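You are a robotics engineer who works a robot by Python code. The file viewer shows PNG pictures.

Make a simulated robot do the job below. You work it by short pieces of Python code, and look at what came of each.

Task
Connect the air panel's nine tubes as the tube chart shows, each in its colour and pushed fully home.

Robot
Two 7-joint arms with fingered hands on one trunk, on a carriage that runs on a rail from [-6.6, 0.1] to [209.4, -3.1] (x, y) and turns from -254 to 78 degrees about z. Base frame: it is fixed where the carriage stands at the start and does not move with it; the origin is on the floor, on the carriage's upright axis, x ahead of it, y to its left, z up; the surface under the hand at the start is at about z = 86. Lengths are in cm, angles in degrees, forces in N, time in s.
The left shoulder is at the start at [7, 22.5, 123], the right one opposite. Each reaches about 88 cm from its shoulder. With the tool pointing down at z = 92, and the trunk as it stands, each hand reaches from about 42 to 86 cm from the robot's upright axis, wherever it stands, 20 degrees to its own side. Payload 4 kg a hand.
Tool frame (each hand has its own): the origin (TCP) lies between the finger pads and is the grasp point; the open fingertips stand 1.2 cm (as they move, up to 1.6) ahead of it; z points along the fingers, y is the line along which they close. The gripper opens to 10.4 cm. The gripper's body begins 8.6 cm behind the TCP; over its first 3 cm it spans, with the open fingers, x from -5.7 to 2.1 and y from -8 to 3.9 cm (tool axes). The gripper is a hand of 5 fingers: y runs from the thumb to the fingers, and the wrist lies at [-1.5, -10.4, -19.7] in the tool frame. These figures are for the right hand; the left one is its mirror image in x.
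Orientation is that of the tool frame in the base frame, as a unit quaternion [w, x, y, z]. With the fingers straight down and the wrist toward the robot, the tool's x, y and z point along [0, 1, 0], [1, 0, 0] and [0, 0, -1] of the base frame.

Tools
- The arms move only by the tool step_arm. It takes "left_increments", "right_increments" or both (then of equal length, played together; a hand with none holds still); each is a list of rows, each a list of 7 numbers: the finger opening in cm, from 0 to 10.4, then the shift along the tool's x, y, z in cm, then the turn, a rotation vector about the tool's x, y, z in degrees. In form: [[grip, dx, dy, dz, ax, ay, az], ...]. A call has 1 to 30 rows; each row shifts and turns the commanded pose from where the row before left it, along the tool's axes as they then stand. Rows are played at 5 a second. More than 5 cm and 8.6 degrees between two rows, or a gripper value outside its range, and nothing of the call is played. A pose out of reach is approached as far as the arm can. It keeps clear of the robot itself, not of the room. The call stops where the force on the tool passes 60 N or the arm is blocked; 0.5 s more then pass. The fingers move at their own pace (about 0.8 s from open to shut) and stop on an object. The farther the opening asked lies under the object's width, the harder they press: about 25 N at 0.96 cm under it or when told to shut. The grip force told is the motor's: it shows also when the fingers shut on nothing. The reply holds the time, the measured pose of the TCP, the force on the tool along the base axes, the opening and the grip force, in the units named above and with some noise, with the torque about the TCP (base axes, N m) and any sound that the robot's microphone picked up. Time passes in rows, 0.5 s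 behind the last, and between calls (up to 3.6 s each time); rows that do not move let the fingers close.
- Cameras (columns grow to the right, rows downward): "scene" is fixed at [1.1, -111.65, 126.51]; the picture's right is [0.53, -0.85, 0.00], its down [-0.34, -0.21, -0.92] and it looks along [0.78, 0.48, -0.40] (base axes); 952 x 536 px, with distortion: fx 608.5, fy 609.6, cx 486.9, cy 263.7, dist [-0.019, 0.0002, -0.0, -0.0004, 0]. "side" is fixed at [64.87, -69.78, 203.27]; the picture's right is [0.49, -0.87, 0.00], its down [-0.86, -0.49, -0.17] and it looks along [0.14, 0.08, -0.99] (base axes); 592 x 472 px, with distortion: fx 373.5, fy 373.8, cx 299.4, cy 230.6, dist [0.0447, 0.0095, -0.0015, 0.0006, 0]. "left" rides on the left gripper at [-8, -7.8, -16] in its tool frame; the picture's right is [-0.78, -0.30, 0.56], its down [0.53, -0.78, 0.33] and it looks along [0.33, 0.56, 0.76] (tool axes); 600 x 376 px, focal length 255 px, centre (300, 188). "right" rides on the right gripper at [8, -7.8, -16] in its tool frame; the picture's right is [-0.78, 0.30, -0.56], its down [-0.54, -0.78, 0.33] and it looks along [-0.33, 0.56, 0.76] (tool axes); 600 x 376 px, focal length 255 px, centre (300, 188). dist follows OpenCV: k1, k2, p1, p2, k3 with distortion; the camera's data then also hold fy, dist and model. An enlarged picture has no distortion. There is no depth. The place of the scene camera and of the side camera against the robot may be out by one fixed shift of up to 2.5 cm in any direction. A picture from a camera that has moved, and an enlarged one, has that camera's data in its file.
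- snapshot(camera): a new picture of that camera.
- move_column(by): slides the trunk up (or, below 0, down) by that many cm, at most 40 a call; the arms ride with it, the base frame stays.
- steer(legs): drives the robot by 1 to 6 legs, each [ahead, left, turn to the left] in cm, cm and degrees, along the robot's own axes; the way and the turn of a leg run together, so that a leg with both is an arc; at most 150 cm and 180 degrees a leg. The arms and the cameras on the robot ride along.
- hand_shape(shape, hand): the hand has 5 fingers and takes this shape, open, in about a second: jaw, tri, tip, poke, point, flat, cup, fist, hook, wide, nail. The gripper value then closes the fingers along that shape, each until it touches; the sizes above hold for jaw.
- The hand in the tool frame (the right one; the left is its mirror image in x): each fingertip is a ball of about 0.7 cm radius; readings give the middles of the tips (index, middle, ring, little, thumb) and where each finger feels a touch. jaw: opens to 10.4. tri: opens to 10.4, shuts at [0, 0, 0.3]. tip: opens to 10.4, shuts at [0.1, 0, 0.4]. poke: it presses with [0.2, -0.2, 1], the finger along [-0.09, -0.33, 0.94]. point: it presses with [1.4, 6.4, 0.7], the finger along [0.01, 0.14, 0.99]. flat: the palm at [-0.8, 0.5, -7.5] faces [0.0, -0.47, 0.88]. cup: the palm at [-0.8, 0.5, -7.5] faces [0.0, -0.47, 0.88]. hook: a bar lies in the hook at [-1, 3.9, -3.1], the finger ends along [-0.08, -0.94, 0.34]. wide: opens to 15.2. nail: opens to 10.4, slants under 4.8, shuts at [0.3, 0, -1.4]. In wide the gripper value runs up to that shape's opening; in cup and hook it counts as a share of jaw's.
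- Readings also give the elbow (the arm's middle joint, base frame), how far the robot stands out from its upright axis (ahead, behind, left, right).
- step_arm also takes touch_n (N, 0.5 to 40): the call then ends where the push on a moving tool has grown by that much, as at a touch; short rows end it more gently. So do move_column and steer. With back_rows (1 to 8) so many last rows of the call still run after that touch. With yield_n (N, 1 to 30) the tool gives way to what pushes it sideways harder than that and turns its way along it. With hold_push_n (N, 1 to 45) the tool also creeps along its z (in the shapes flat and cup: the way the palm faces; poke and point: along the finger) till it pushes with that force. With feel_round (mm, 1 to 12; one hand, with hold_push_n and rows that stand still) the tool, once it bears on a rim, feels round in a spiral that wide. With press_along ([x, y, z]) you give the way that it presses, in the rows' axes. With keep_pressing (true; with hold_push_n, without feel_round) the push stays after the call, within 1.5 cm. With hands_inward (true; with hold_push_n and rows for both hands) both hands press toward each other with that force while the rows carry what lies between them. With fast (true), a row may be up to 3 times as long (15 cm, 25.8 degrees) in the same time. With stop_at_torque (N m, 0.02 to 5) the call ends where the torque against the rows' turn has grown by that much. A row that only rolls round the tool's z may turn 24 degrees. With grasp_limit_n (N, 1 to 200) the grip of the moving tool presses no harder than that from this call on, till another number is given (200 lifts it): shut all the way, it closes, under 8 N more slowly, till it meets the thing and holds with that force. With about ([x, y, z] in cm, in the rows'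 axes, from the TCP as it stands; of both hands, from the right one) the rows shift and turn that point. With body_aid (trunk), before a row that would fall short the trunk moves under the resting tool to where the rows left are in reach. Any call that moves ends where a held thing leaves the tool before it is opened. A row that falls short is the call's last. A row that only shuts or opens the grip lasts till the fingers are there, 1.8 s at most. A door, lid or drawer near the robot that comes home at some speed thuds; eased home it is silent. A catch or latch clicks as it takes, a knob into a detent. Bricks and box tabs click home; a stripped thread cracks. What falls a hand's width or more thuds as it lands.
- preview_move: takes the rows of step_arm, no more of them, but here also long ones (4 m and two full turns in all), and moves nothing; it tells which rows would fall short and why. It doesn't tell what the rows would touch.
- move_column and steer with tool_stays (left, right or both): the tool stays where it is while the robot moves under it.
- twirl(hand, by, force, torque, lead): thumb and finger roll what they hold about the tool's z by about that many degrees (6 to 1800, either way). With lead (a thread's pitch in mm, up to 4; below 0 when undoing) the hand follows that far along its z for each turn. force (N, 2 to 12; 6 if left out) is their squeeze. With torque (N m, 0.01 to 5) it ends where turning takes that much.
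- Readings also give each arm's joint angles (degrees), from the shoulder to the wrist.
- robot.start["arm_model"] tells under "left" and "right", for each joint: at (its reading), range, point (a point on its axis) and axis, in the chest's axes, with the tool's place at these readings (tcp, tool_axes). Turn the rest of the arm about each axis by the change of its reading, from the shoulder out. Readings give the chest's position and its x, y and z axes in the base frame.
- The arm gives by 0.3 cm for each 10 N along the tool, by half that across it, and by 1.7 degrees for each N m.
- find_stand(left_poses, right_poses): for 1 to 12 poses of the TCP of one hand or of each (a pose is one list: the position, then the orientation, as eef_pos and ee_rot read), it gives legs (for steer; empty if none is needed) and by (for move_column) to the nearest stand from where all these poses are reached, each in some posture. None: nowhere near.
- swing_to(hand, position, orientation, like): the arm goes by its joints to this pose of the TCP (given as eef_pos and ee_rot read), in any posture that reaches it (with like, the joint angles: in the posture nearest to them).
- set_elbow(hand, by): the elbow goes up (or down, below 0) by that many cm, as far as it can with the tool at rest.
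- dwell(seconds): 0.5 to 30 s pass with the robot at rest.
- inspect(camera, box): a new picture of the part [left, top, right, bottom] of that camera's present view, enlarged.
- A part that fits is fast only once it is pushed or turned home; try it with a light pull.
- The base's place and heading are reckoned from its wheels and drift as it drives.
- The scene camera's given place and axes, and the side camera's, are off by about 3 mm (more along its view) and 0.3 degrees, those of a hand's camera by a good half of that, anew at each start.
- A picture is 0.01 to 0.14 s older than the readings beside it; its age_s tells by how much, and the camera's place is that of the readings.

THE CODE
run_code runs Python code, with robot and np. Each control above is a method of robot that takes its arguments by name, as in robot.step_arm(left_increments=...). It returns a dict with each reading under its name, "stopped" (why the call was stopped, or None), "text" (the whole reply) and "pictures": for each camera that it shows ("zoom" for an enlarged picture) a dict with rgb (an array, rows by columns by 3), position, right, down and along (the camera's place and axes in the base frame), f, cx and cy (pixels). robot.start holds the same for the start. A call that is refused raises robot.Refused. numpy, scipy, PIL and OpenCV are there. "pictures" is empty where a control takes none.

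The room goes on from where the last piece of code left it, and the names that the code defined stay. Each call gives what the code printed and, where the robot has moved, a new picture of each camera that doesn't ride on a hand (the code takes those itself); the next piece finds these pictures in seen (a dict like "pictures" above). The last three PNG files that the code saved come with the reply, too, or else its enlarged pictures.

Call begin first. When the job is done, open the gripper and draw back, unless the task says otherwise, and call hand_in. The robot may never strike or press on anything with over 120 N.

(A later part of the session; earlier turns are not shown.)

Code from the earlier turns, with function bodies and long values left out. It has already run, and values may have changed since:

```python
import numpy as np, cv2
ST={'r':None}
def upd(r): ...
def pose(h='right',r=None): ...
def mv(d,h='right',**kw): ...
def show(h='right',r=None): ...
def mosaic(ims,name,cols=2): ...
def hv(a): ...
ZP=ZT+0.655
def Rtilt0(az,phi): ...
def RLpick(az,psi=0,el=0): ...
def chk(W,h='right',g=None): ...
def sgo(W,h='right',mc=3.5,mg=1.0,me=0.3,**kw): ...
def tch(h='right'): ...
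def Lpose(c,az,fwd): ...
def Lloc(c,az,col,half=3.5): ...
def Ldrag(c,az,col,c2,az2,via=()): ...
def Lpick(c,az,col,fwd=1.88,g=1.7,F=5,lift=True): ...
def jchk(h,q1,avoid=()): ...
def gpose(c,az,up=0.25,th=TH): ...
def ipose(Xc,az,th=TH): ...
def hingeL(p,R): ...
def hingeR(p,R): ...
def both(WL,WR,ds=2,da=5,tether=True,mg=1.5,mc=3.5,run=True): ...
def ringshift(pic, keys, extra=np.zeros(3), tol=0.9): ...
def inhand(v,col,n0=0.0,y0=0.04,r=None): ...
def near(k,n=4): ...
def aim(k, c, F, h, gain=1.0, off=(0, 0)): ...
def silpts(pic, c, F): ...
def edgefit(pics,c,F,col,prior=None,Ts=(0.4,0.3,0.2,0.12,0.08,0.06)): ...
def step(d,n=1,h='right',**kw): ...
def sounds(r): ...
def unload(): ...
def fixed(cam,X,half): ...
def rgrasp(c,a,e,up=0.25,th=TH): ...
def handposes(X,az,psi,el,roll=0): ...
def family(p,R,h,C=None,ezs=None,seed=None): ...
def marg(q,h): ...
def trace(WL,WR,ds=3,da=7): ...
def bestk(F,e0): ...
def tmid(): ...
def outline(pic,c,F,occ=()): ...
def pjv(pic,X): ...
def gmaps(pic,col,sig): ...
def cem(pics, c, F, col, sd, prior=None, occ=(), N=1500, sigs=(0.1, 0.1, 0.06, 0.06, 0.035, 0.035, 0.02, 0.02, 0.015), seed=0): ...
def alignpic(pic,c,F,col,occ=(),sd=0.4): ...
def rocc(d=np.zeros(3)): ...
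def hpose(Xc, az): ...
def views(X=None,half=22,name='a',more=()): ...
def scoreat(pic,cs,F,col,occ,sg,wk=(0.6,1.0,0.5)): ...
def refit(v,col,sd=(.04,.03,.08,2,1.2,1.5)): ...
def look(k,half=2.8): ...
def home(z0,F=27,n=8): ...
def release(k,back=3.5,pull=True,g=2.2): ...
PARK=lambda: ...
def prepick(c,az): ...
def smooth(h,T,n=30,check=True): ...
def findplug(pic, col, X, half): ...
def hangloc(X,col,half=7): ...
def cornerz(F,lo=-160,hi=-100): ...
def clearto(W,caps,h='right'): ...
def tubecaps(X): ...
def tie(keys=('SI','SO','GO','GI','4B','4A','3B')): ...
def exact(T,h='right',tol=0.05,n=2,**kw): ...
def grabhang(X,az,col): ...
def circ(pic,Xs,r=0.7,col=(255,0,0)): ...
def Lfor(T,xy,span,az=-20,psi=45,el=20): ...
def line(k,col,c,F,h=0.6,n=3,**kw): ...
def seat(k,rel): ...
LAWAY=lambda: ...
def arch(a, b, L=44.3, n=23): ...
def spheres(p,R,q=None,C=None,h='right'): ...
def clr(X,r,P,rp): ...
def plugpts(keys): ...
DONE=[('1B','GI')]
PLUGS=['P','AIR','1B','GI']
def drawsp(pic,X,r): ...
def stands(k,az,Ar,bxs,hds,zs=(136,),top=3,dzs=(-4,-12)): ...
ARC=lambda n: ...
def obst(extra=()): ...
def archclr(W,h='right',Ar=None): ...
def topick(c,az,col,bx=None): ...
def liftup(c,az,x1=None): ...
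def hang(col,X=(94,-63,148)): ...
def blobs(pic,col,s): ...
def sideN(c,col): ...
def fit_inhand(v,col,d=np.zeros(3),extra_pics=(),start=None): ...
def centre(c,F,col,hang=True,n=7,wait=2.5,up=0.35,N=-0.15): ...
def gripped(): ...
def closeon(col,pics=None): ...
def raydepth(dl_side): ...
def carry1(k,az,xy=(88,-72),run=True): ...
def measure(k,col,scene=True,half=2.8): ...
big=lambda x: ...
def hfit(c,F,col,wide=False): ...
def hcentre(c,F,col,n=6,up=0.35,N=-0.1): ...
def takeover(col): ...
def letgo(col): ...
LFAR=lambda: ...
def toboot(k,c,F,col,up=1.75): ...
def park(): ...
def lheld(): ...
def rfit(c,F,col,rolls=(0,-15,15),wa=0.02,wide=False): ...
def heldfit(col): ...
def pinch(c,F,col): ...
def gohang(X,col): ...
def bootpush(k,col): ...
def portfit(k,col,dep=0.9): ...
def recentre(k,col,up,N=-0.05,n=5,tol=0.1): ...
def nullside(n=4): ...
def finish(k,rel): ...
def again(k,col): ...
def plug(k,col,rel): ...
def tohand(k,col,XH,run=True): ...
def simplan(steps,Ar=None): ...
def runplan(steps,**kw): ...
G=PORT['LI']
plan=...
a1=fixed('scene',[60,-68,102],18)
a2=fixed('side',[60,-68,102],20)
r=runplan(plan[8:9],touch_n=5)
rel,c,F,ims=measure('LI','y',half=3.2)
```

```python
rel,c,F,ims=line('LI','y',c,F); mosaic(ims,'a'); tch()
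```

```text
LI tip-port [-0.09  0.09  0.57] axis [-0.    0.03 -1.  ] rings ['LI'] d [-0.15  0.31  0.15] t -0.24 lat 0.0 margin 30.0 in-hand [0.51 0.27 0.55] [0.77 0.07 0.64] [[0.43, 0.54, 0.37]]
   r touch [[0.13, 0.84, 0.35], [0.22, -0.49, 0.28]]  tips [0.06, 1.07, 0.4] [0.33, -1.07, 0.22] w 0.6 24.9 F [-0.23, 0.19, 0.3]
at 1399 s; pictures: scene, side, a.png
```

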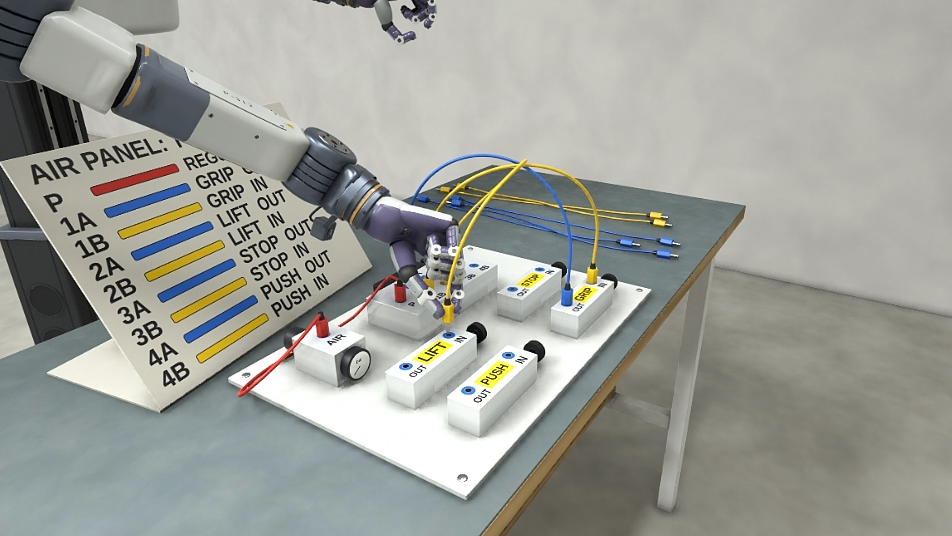

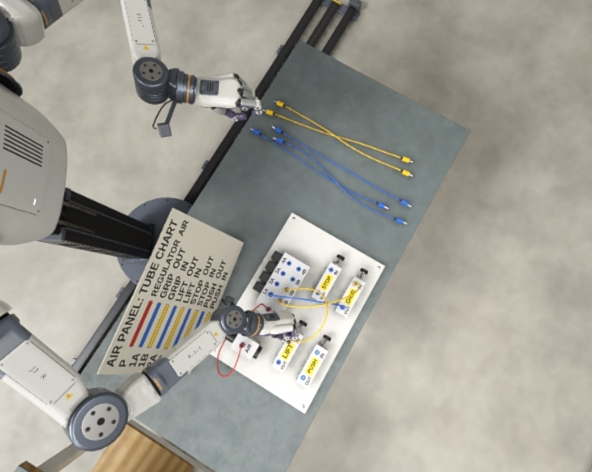

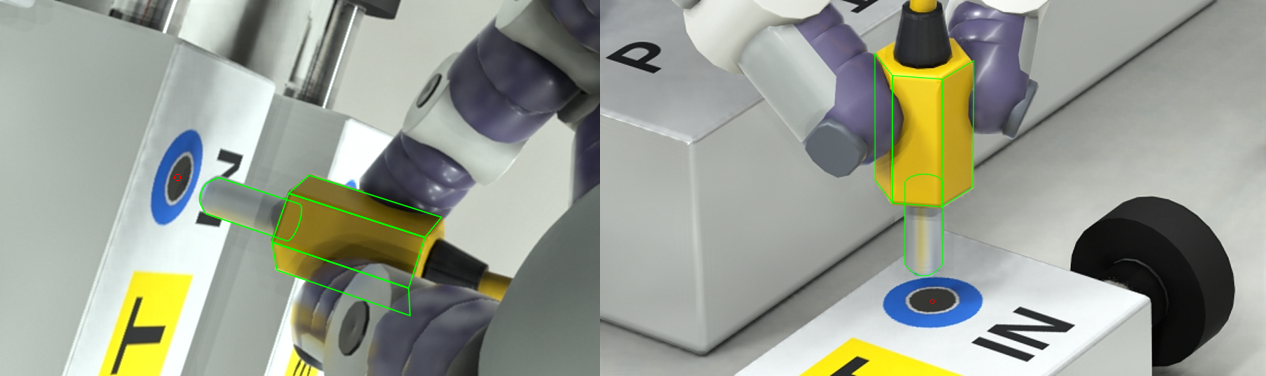

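```python
ok=plug('LI','y',rel); print(ok)
```

```text
STOPPED: stopped in row 10 (right hand): the force on the tool changed by as much as was asked; the commanded pose now lies on the row's line, as far along as the tool got
depth 0.65 [-0.2, -0.7, -0.2]
depth 1.04 [-0.4, 1.1, 6.9] {} []
   r touch [[0.08, 0.81, 0.34], [0.12, -0.52, 0.3]]  tips [0.06, 1.07, 0.4] [0.24, -1.04, 0.26] w 0.62 25.0 F [-0.62, 0.11, 5.65]
push 27 depth 2.15 [-3.9, 4.4, 22.9] ['heard: snap']
   r touch [[0.06, 0.72, 0.37], [-0.28, -0.59, 0.24]]  tips [0.06, 1.07, 0.4] [-0.24, -1.02, 0.3] w 0.62 24.9 F [-2.14, 1.97, 17.68]
[1.08 2.53 0.18]
HOME LI
True
at 1414 s; pictures: scene, side, a.png
```

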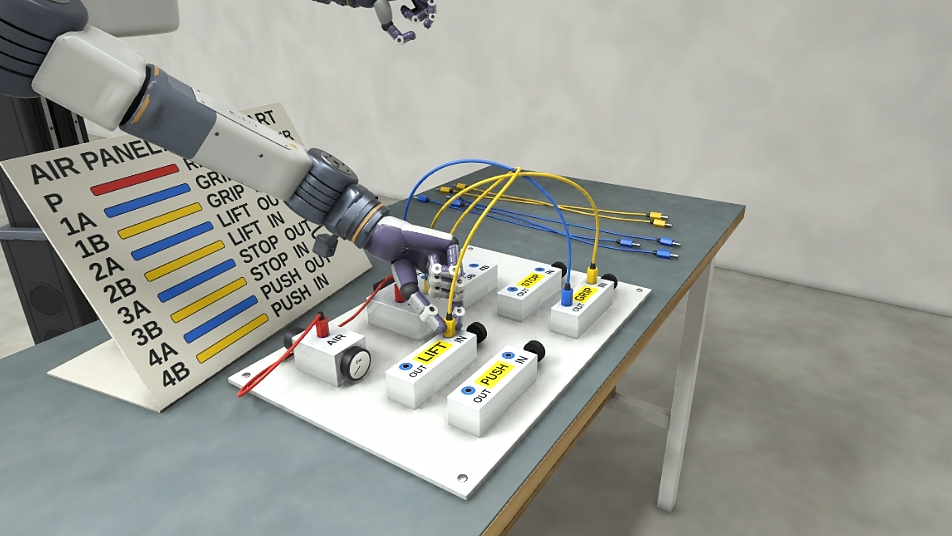

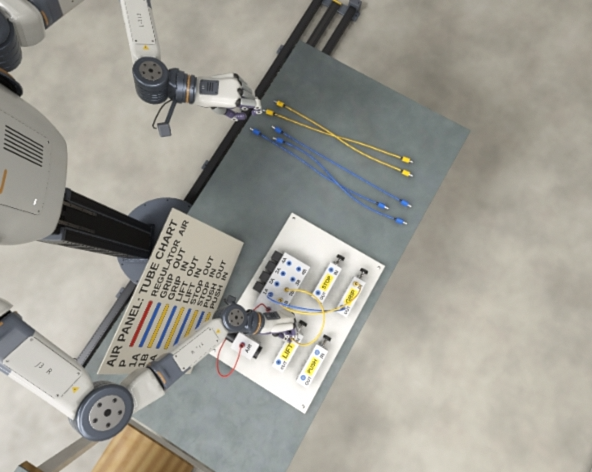

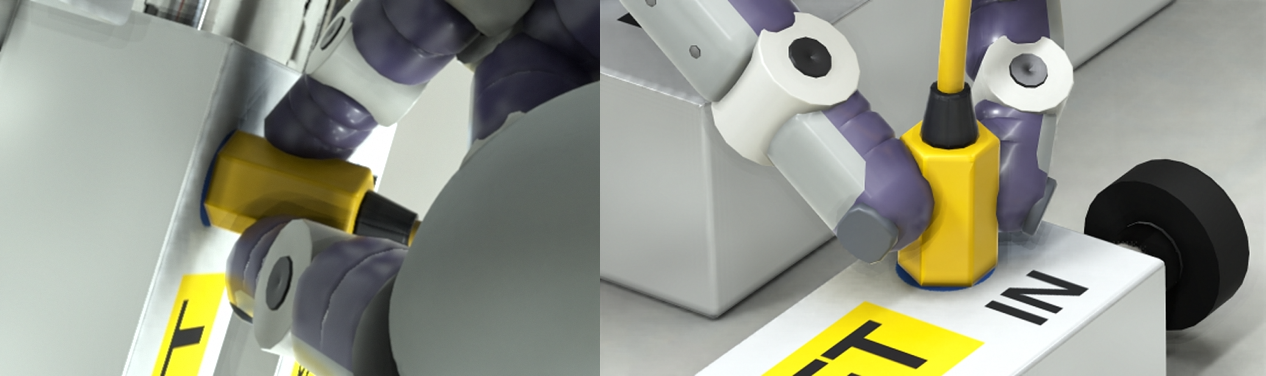

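```python
release('LI',g=2.0); PLUGS.append('LI'); DONE.append(('2B','LI'))
print(pose()[0])
s=open('lib8.py').read(); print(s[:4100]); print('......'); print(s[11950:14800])
```

```text
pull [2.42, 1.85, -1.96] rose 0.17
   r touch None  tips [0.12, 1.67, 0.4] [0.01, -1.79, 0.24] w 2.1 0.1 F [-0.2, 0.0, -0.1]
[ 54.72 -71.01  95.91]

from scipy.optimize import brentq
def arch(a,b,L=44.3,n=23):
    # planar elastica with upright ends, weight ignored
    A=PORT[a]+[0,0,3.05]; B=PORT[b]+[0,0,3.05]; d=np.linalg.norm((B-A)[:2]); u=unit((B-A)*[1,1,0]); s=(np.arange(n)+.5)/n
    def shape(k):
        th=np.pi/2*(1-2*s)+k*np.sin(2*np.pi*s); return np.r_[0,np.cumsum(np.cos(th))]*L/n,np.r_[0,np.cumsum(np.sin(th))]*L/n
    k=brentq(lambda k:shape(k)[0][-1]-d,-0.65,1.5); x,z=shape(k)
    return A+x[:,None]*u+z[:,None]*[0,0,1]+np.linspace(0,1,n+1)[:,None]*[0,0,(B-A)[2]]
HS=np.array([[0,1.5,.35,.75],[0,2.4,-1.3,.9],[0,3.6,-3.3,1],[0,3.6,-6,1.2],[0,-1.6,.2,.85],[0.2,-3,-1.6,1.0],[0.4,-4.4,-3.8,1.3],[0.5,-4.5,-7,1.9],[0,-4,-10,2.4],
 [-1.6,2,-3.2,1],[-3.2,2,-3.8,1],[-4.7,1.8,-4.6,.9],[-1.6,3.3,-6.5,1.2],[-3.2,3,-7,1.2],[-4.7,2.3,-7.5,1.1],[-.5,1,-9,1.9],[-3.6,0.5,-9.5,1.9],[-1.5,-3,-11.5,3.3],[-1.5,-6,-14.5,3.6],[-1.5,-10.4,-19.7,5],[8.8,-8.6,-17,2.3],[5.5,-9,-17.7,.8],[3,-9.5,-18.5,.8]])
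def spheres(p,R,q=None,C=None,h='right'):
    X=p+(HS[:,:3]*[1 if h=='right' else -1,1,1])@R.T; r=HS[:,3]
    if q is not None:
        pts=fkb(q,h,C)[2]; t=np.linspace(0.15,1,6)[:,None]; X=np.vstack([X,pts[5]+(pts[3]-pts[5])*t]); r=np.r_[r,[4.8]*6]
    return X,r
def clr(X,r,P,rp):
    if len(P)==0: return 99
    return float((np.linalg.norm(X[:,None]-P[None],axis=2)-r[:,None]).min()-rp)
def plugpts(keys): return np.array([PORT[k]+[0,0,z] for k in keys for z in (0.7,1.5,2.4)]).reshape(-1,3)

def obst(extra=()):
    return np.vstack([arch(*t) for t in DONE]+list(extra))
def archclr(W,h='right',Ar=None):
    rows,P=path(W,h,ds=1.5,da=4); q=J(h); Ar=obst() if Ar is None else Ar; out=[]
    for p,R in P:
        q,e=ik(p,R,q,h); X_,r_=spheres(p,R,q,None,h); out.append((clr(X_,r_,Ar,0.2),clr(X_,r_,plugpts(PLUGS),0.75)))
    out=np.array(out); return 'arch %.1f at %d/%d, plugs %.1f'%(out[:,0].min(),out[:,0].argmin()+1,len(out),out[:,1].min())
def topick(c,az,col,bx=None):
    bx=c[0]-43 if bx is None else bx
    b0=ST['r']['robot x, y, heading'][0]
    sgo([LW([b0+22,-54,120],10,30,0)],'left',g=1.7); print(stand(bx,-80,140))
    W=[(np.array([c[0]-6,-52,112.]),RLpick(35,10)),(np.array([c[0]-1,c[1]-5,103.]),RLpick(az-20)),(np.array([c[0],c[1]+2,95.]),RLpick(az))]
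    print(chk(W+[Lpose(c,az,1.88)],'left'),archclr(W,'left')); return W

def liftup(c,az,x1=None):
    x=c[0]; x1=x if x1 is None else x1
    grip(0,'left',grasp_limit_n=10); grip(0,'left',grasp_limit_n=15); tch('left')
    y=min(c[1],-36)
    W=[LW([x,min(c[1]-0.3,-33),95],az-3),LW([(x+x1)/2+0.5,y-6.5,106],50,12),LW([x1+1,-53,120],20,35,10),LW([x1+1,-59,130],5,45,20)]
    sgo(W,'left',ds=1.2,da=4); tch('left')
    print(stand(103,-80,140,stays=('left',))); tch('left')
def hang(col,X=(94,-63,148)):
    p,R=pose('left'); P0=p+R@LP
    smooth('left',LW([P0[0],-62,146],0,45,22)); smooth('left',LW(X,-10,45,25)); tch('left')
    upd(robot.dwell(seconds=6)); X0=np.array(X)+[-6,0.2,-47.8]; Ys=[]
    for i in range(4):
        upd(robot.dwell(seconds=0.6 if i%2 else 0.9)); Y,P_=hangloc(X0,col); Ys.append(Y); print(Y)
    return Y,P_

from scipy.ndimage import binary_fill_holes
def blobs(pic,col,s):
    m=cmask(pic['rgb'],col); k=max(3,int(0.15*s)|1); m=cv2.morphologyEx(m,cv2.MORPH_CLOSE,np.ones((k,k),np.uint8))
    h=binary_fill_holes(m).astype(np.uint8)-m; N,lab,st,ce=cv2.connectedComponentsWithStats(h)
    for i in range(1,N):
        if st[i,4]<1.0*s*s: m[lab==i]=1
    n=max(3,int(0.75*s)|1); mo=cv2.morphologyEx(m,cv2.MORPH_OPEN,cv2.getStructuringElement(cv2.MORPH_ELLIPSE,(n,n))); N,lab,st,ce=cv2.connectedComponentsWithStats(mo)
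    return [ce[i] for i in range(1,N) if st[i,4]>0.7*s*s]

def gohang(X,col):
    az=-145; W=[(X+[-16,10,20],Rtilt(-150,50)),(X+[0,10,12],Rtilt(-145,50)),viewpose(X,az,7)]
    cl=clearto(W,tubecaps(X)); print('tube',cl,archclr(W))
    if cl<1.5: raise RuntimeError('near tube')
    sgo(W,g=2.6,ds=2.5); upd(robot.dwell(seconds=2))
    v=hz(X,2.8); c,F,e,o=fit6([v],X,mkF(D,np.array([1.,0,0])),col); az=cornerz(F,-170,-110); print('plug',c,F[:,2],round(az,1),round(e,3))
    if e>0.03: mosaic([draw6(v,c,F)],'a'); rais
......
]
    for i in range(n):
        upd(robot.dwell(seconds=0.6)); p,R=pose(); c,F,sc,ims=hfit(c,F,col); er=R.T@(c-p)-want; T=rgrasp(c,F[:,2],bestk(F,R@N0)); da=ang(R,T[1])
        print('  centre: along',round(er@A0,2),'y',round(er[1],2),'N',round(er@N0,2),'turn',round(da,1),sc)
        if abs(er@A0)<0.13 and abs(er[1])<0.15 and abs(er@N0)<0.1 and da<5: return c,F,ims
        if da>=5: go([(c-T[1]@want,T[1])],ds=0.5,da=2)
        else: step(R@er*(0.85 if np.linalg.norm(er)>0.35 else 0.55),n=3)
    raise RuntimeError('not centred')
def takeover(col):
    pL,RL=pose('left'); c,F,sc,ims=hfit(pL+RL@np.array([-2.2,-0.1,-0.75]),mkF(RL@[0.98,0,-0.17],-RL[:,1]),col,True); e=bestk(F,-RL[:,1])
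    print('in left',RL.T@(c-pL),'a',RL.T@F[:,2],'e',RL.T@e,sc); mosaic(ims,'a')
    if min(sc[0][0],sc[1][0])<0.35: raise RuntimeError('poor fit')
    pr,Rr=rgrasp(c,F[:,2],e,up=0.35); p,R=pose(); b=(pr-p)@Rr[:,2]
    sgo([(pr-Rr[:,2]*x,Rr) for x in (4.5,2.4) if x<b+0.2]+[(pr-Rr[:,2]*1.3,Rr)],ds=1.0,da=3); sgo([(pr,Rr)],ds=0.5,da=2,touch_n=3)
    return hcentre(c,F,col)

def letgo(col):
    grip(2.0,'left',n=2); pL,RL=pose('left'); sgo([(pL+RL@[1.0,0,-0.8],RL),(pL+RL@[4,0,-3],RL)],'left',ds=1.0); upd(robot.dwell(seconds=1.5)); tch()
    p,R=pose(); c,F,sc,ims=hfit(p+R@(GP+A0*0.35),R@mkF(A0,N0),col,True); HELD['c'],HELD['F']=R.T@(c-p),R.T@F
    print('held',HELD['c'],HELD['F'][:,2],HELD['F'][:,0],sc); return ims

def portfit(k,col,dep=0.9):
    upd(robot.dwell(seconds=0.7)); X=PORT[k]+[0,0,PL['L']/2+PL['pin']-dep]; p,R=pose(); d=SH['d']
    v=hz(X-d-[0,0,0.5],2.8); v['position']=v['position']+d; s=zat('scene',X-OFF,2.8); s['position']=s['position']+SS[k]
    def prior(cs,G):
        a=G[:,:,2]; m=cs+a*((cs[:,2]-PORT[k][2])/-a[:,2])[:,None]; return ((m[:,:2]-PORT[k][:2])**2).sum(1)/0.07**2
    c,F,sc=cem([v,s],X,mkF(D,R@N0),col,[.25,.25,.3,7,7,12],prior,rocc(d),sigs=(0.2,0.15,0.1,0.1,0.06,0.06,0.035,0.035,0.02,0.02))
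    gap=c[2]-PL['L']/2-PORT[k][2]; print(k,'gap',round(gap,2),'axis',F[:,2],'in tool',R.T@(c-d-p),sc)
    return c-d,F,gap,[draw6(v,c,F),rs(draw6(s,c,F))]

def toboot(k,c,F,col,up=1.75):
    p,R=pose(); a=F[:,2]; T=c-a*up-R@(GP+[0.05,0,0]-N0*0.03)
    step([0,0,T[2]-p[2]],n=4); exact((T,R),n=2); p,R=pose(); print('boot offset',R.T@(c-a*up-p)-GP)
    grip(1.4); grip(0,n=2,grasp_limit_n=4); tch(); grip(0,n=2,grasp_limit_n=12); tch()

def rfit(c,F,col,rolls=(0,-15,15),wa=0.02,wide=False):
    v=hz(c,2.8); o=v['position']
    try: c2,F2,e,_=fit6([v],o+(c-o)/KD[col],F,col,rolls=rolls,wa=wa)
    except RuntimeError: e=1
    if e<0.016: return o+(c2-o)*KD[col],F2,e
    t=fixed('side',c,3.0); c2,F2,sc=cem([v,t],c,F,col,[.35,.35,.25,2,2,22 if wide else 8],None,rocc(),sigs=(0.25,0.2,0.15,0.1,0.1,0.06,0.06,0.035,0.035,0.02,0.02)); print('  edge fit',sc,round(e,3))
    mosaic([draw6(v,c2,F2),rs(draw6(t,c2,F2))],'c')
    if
at 1420 s; pictures: scene, side
```

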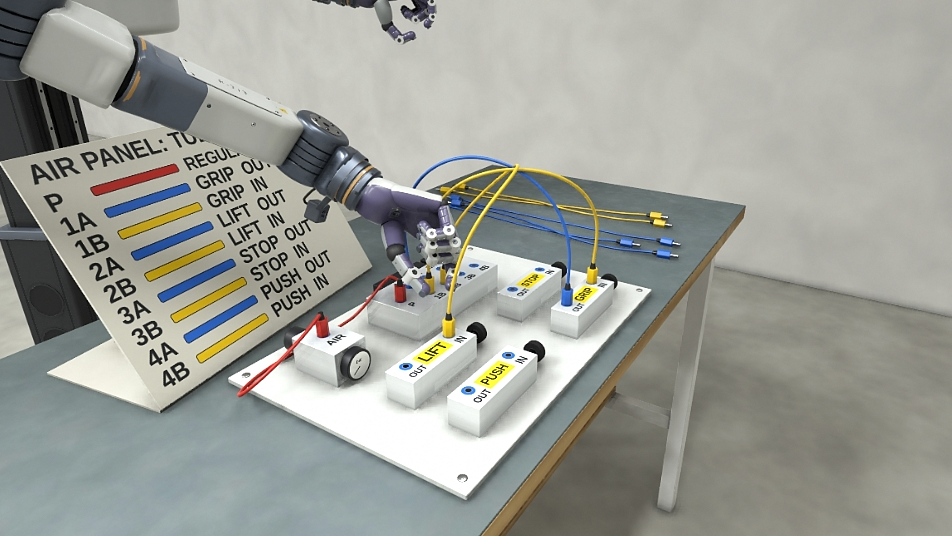

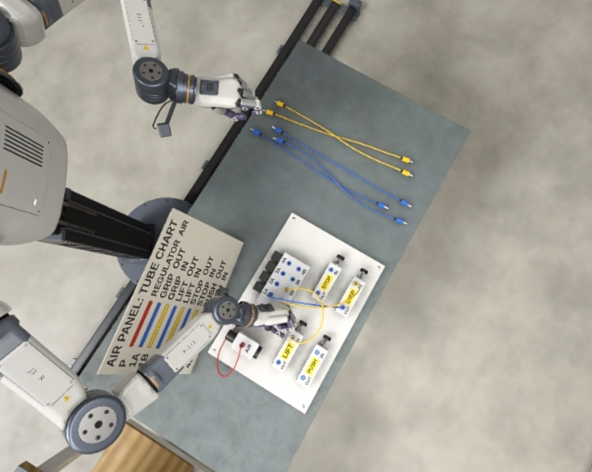

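```python
import types
p,R=pose()
W=[(p+[1,2.5,5],R),(p+[1.5,7,13],R),(np.array([57,-60,123.]),R)]
print(archclr(W),chk(W))
sgo(W,ds=2,touch_n=6); print(PARK()[0])
print(chk([PARK()]),archclr([PARK()]))
views([62,-70,98],20)
```

```text
arch -0.6 at 6/21, plugs 3.9 {'chart': 7.4, 'err': 0.0, 'gap': 20.2, 'low': 102.2, 'jm': 13.4, 'q': [81, 56, -86, 131, 30, -86, 20], 'pv': 'every row is in reach'}
[  7.8 -63.  124. ]
{'chart': 14.3, 'err': 0.0, 'gap': 22.1, 'low': 126.6, 'jm': 5.3, 'q': [83, 115, -89, 119, 31, -63, 18], 'pv': 'every row is in reach'} arch 12.2 at 1/33, plugs 27.6
at 1432 s; pictures: scene, side, a.png
```

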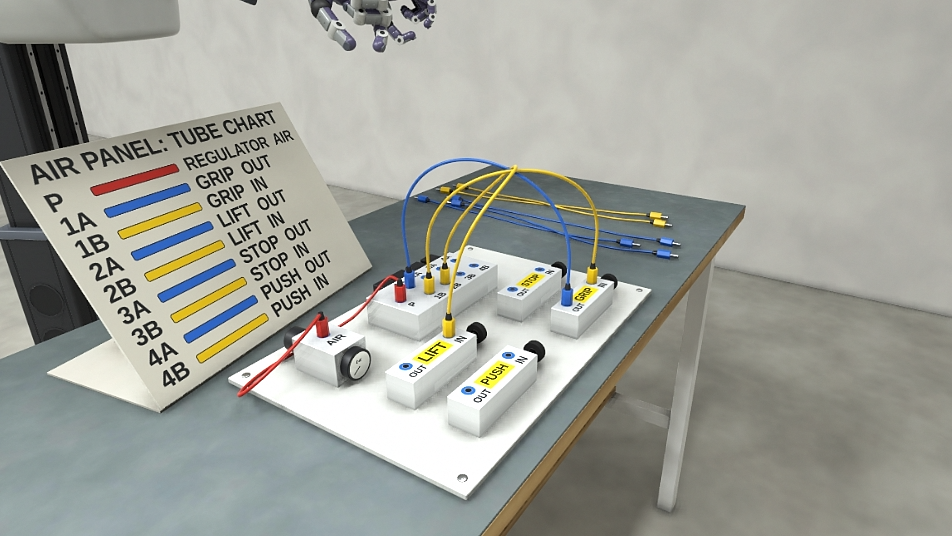

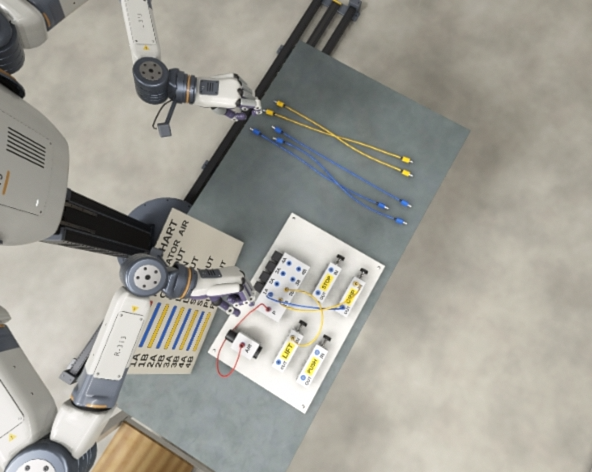

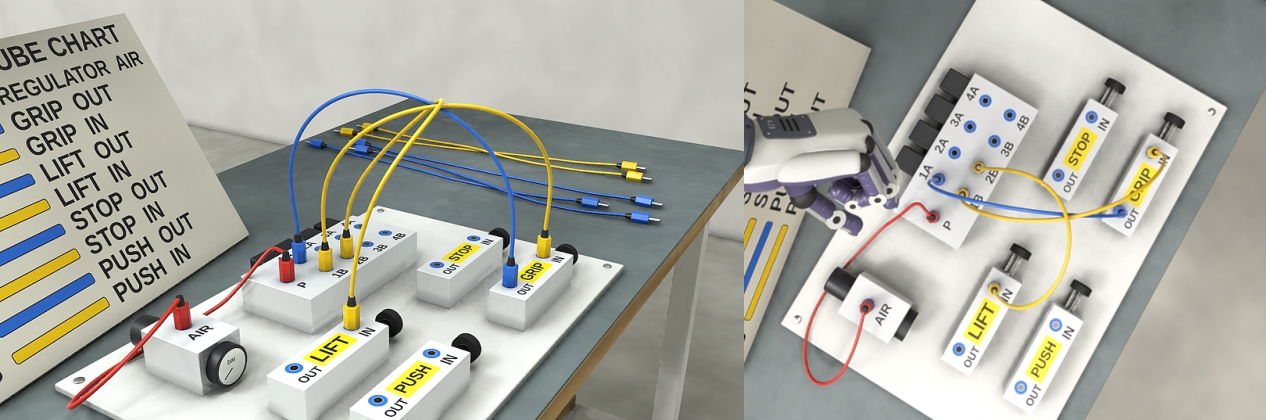

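```python
park()
print(ST['r']['robot x, y, heading'],pose('left')[0])
mosaic([fixed('side',[108,-45,86.5],20),fixed('side',[108,-35,86.5],8),fixed('scene',[108,-40,86.5],7),fixed('side',[108,-55,86.5],8)],'a')
```

```text
arch 11.9 at 1/18, plugs 27.8
[53.79, -0.95, -61.9] [ 96.04 -39.03 121.26]
at 1434 s; pictures: scene, side, a.png
```

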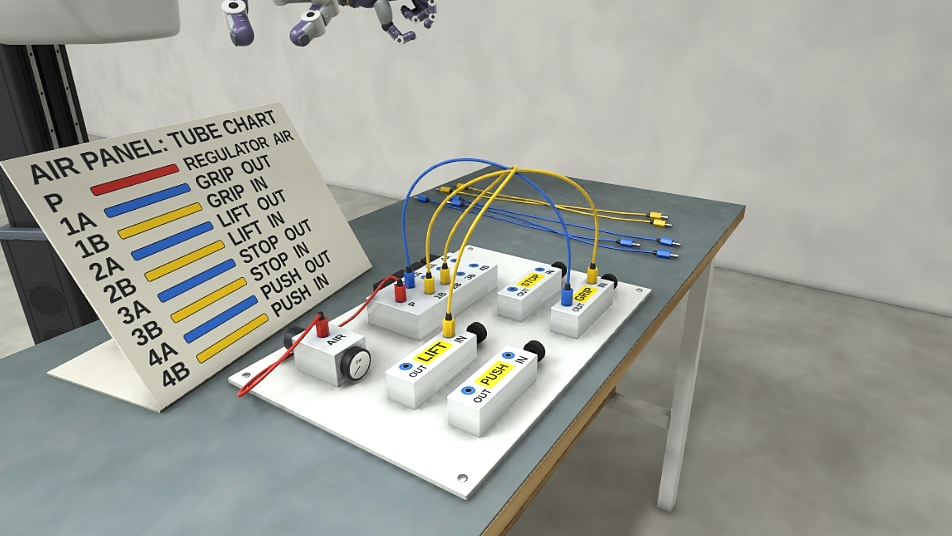

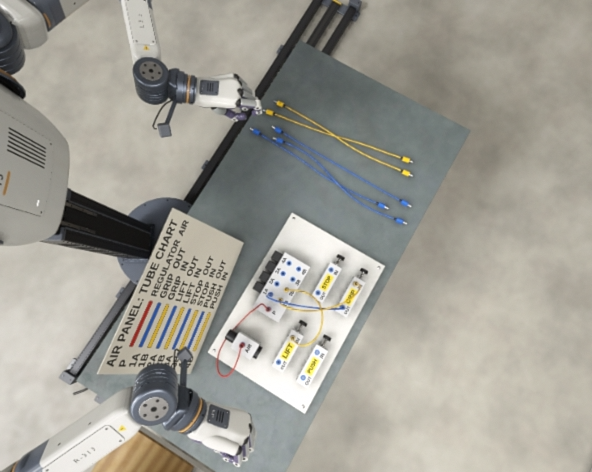

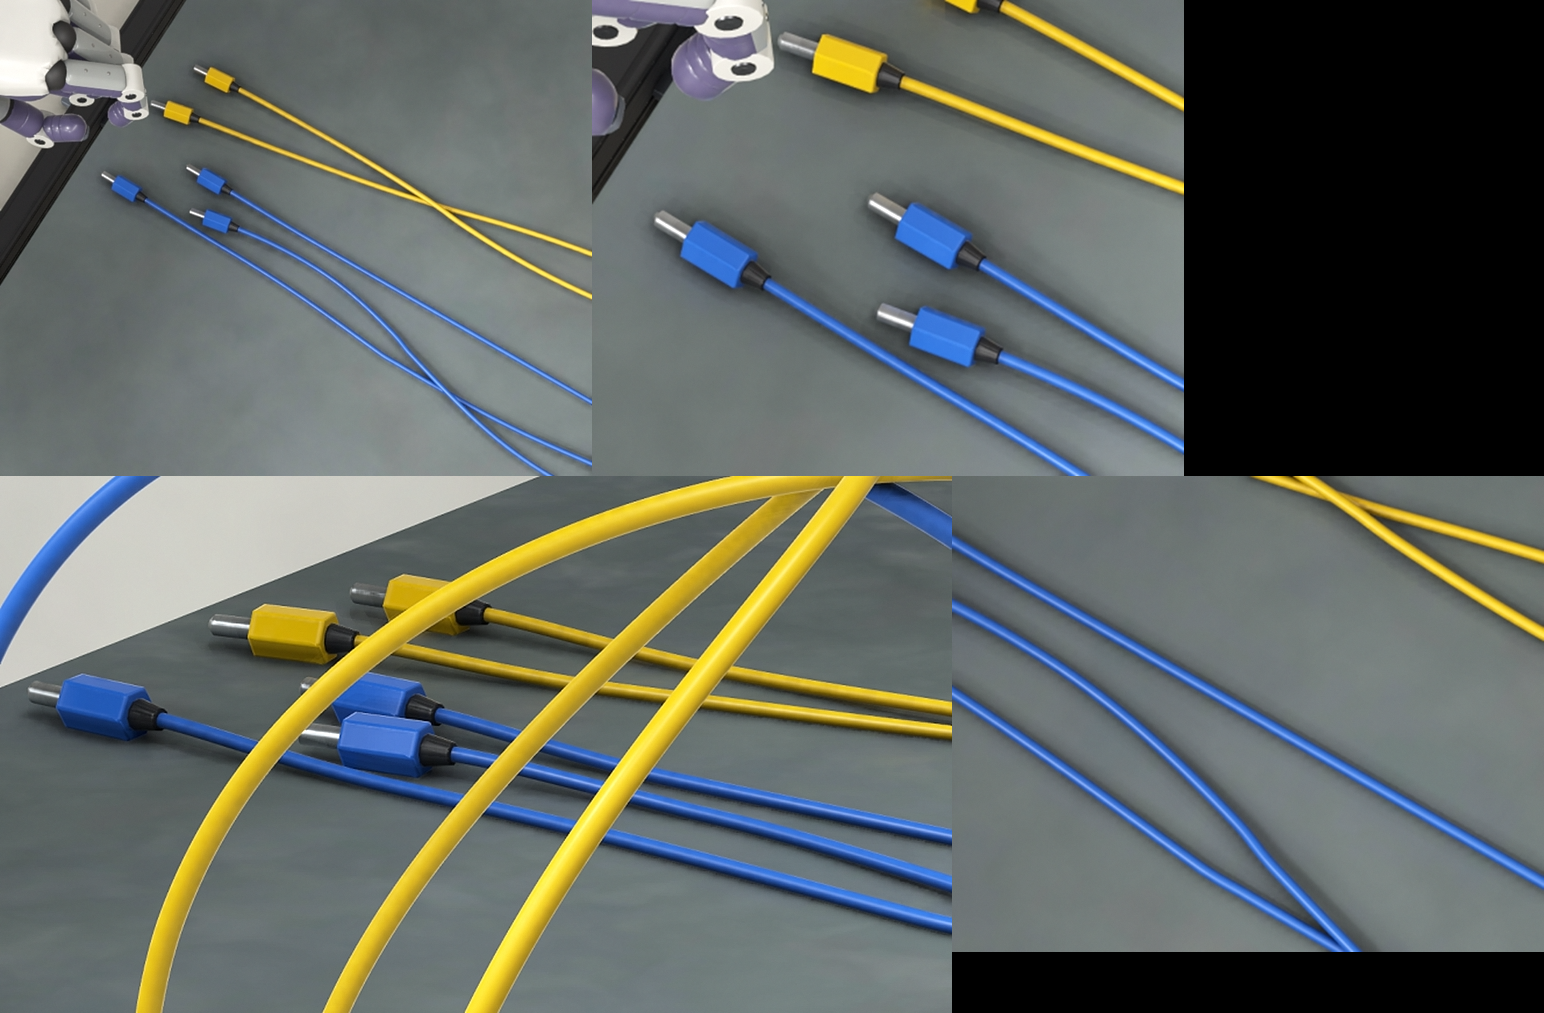

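```python
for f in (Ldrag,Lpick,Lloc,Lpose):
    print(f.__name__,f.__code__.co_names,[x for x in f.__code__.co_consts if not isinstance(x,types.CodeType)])
c5=np.array([104.65,-30.35,ZP])
W=topick(c5,90,'b',58)
```

```text
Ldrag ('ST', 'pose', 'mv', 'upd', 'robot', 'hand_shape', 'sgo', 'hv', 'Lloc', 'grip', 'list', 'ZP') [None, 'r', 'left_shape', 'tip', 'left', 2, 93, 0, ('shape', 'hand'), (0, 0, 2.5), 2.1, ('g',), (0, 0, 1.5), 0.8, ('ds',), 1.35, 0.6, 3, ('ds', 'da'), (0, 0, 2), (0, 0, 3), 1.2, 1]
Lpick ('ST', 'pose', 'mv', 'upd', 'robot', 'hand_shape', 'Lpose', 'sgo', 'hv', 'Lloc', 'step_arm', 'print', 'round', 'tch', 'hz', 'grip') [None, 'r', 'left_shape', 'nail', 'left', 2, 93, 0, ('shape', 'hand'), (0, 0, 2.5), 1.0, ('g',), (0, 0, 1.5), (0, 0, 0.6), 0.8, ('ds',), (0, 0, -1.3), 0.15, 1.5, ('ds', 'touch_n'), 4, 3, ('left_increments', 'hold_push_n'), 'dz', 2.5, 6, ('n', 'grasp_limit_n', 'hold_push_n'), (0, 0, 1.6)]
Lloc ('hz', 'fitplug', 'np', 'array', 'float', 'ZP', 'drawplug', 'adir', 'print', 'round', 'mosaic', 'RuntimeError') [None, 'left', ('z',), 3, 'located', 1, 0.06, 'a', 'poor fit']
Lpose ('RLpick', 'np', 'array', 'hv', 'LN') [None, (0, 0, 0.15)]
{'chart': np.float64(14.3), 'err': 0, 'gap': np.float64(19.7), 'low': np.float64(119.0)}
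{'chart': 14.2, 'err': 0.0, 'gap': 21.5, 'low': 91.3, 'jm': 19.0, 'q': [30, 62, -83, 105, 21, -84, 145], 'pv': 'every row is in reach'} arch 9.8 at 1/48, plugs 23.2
at 1439 s; pictures: scene, side
```

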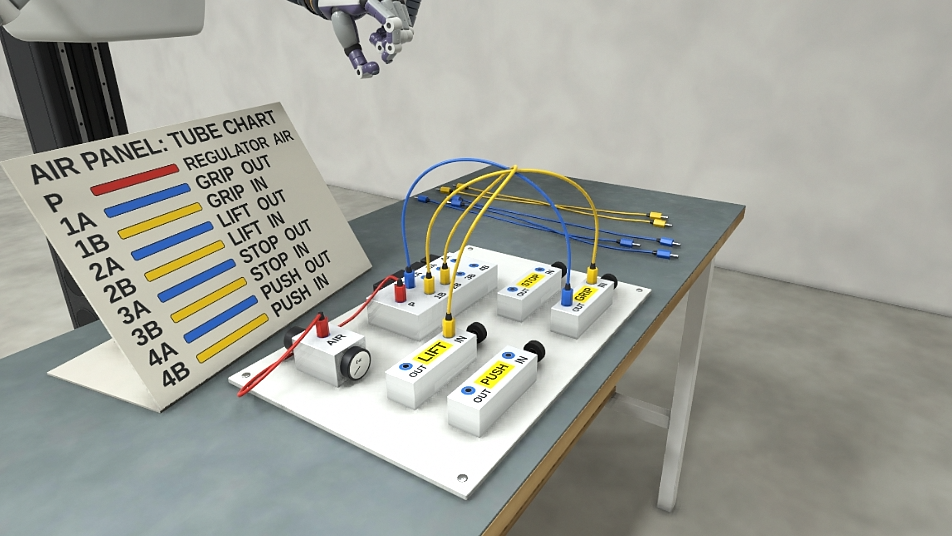

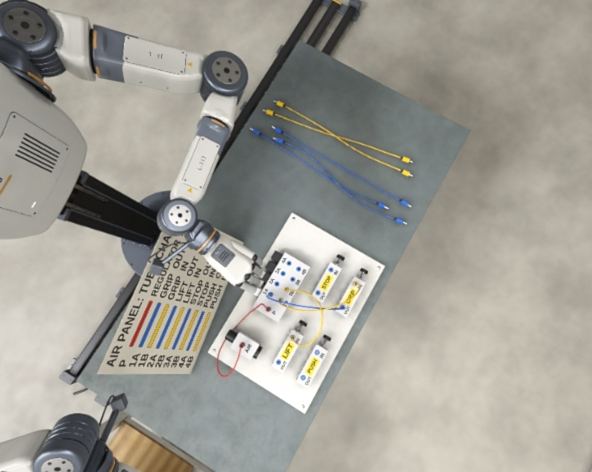

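```python
sgo(W,'left',g=1.7); c,az,v=Lloc(c5,90,'b'); mosaic([v] if not isinstance(v,dict) else [v['rgb']],'a')
print(chk([(np.array([95.5,-30.5,87.2]),RLpick(100))],'left'))
```

```text
located [104.48 -30.74  86.61] 87.1 0.02
{'chart': 10.9, 'err': 0.0, 'gap': 33.0, 'low': 93.2, 'jm': 12.2, 'q': [30, 49, -78, 107, 26, -103, 154], 'pv': 'every row is in reach'}
at 1445 s; pictures: scene, side, a.png
```

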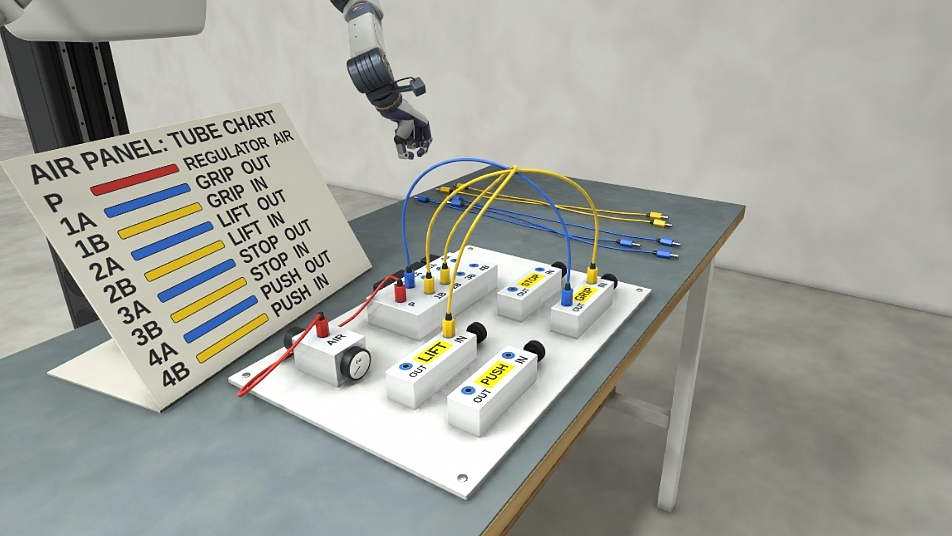

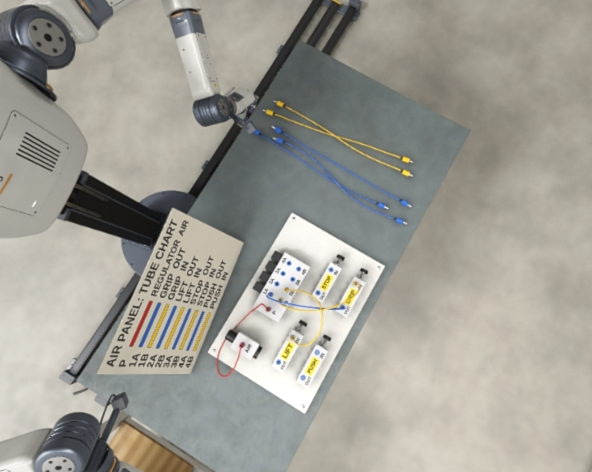

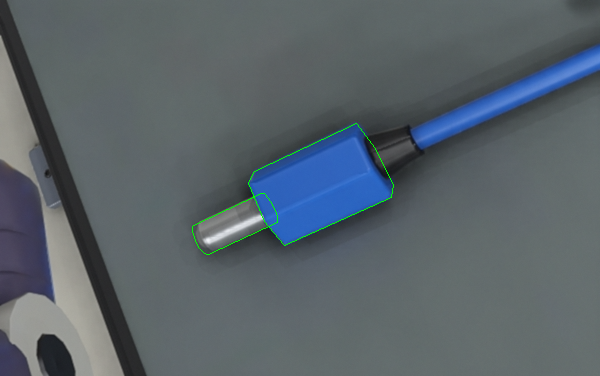

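```python
c5,az5,v=Ldrag(c,az,'b',np.array([95.5,-31.8,ZP]),100)
mv([0,0,4],'left')
mosaic([fixed('side',[105,-55,86.5],28),v],'a')
```

```text
located [104.47 -30.77  86.61] 87.1 0.021
STOPPED: stopped in row 8 (left hand): the held thing left the tool; the commanded pose is now the measured one
Traceback (most recent call last):
  File "code201", line 1, in <module>
    c5,az5,v=Ldrag(c,az,'b',np.array([95.5,-31.8,ZP]),100)
             ~~~~~^^^^^^^^^^^^^^^^^^^^^^^^^^^^^^^^^^^^^^^^
  File "code57", line 16, in Ldrag
    return Lloc([c2[0],c2[1],ZP],az2,col)
  File "code57", line 3, in Lloc
    v=hz(c,half,'left'); x,e=fitplug([v],np.array(c,float),az,col,z=ZP); v=drawplug(v,x[:3],adir(x[3])); print('located',x[:3],round(x[3],1),round(e,3))
                             ~~~~~~~^^^^^^^^^^^^^^^^^^^^^^^^^^^^^^^^^^^
ValueError: need at least one array to concatenate
at 1454 s; pictures: scene, side, 1903_zoom.png, 1912_zoom.png
```

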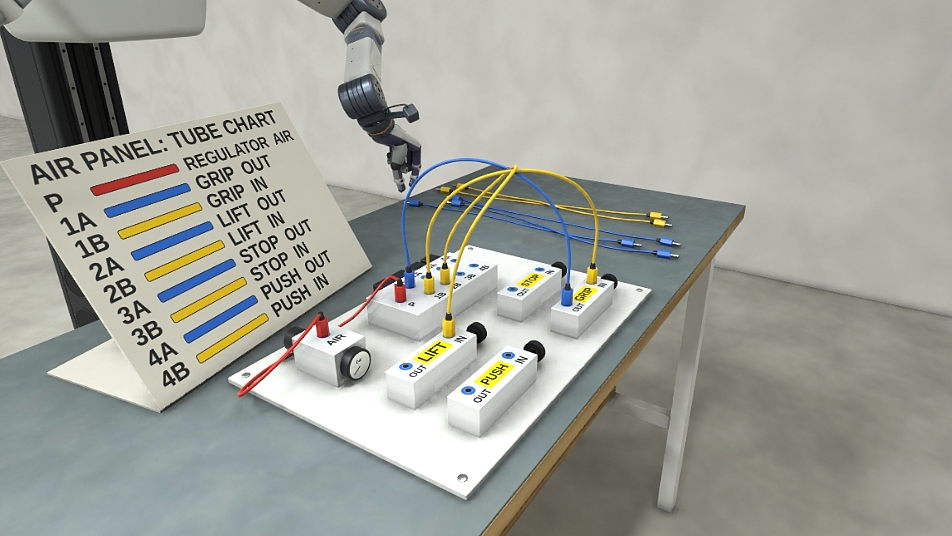

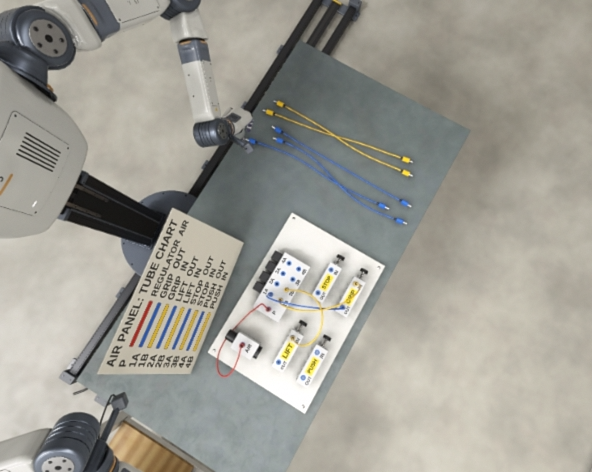

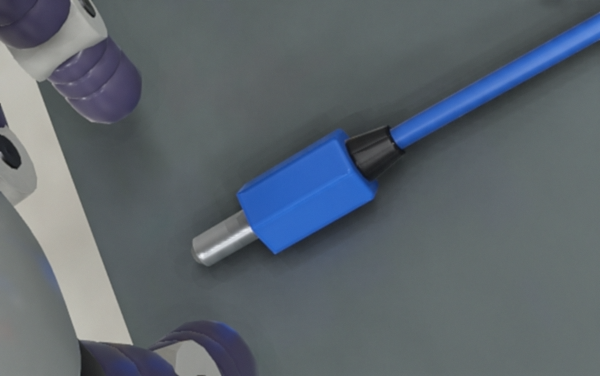

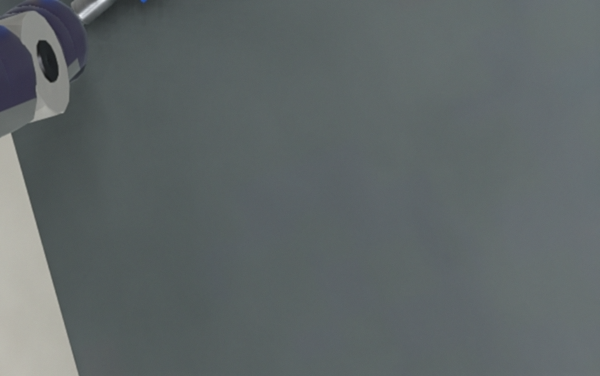

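```python
print(pose('left')[0])
p=pose('left')[0]
c,az,v=Lloc(np.array([p[0],p[1]-2,ZP]),95,'b'); mosaic([v,fixed('side',[105,-55,86.5],28)],'a')
```

```text
[100.75 -29.13  90.6 ]
located [100.93 -31.19  86.61] 102.8 0.016
at 1454 s; pictures: a.png
```

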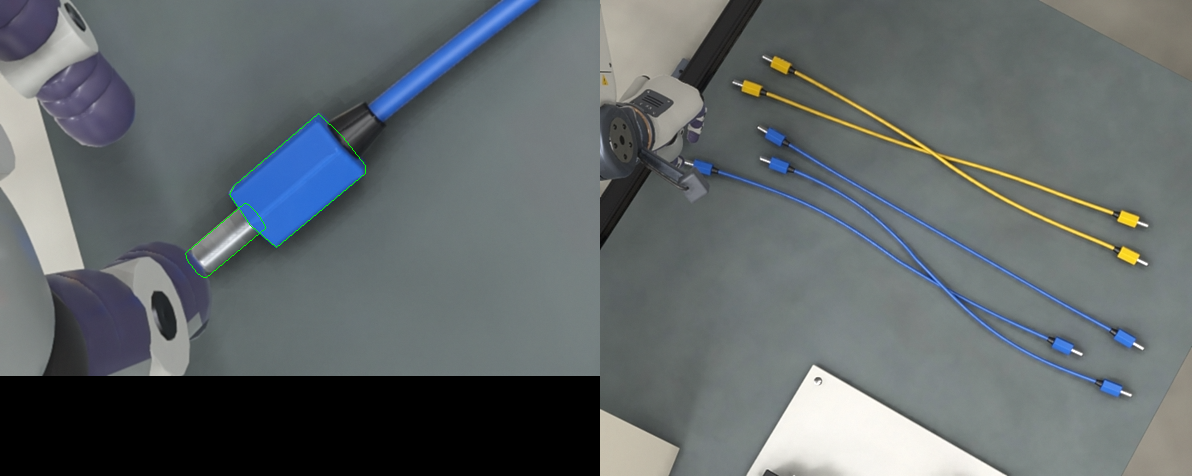

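```python
def drag(c,az,col,c2,az2,n=3):
    for i in range(n):
        try: c,az,v=Ldrag(c,az,col,c2,az2)
        except (ValueError,RuntimeError) as e:
            print('again',repr(e)[:40]); p,R=pose('left'); c,az,v=Lloc(np.r_[(p-R[:,0]*0)[:2]-hv(az)[:2]*2,ZP],az,col)
        if np.linalg.norm((c-c2)[:2])<1.2: break
    return c,az,v
c5,az5,v=drag(c,az,'b',np.array([95.0,-33.0,ZP]),108)
mv([0,0,4],'left')
mosaic([fixed('side',[105,-55,86.5],28),v],'a')
```

```text
located [101.13 -31.19  86.61] 102.5 0.017
located [ 94.88 -32.66  86.61] 120.0 0.021
at 1464 s; pictures: scene, side, a.png
```

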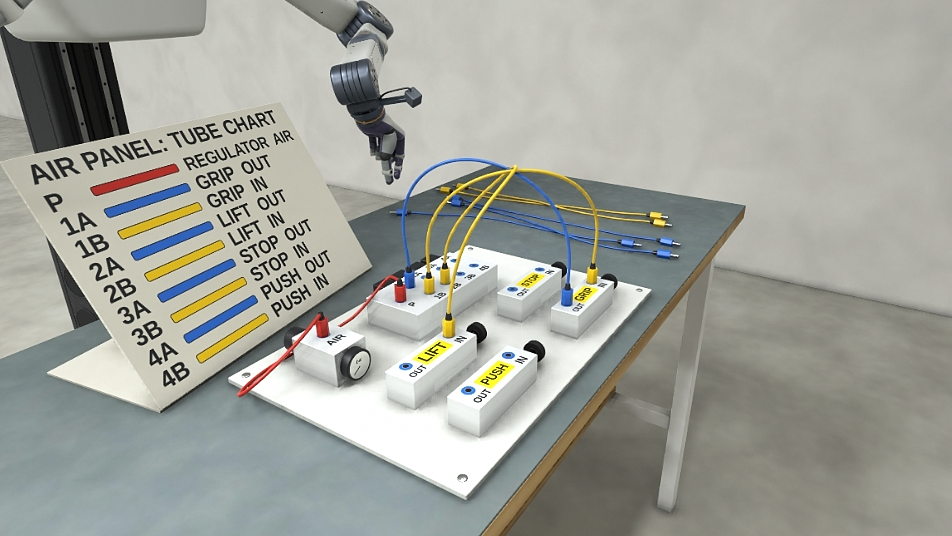

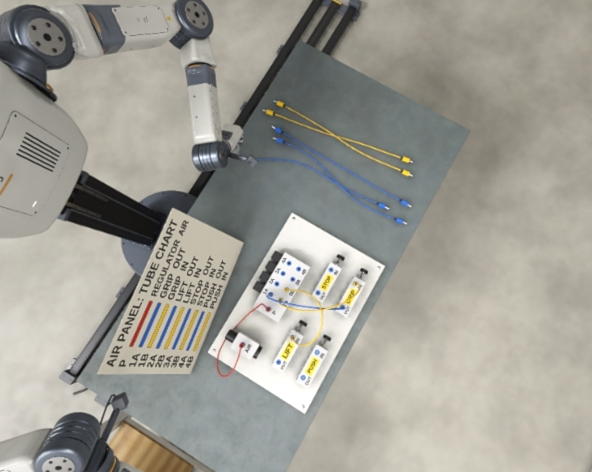

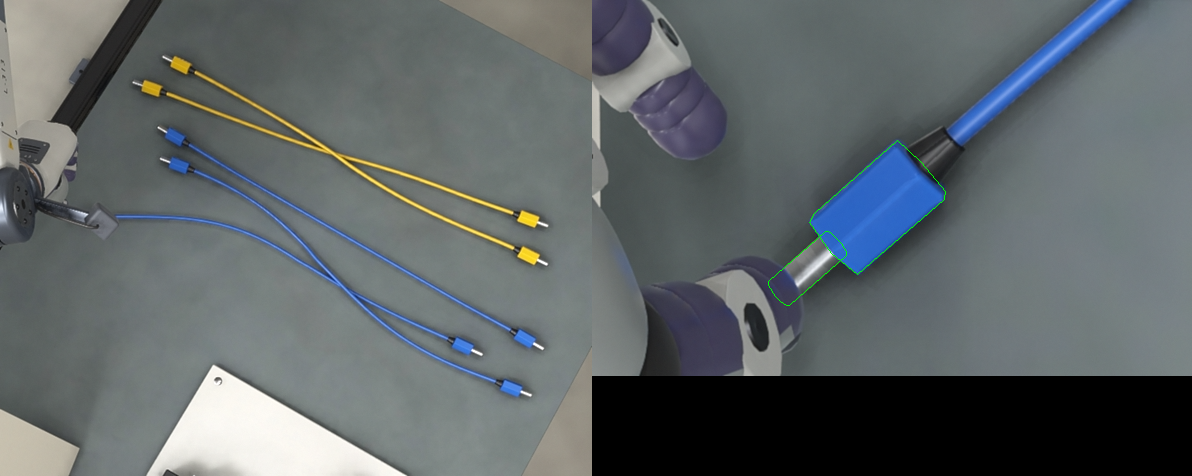

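```python
c6=np.array([105.6,-38.9,ZP])
sgo([(np.r_[c6[:2]+hv(100)[:2]*2,93.5],RLpick(100))],'left'); c,az,v=Lloc(c6,100,'b')
c6,az6,v2=drag(c,az,'b',np.array([102.6,-39.2,ZP]),105,n=2)
mosaic([v,v2,fixed('side',[105,-55,86.5],28)],'a')
```

```text
located [105.72 -39.01  86.61] 97.8 0.018
miss 0.35 0.3
located [105.69 -39.05  86.61] 98.1 0.016
STOPPED: stopped in row 2 (left hand): the held thing left the tool; the commanded pose is now the measured one
located [105.11 -38.82  86.61] 93.8 0.018
miss 0.32 0.3
located [105.04 -38.86  86.61] 93.5 0.012
located [102.57 -39.01  86.61] 101.2 0.015
at 1480 s; pictures: scene, side, a.png
```

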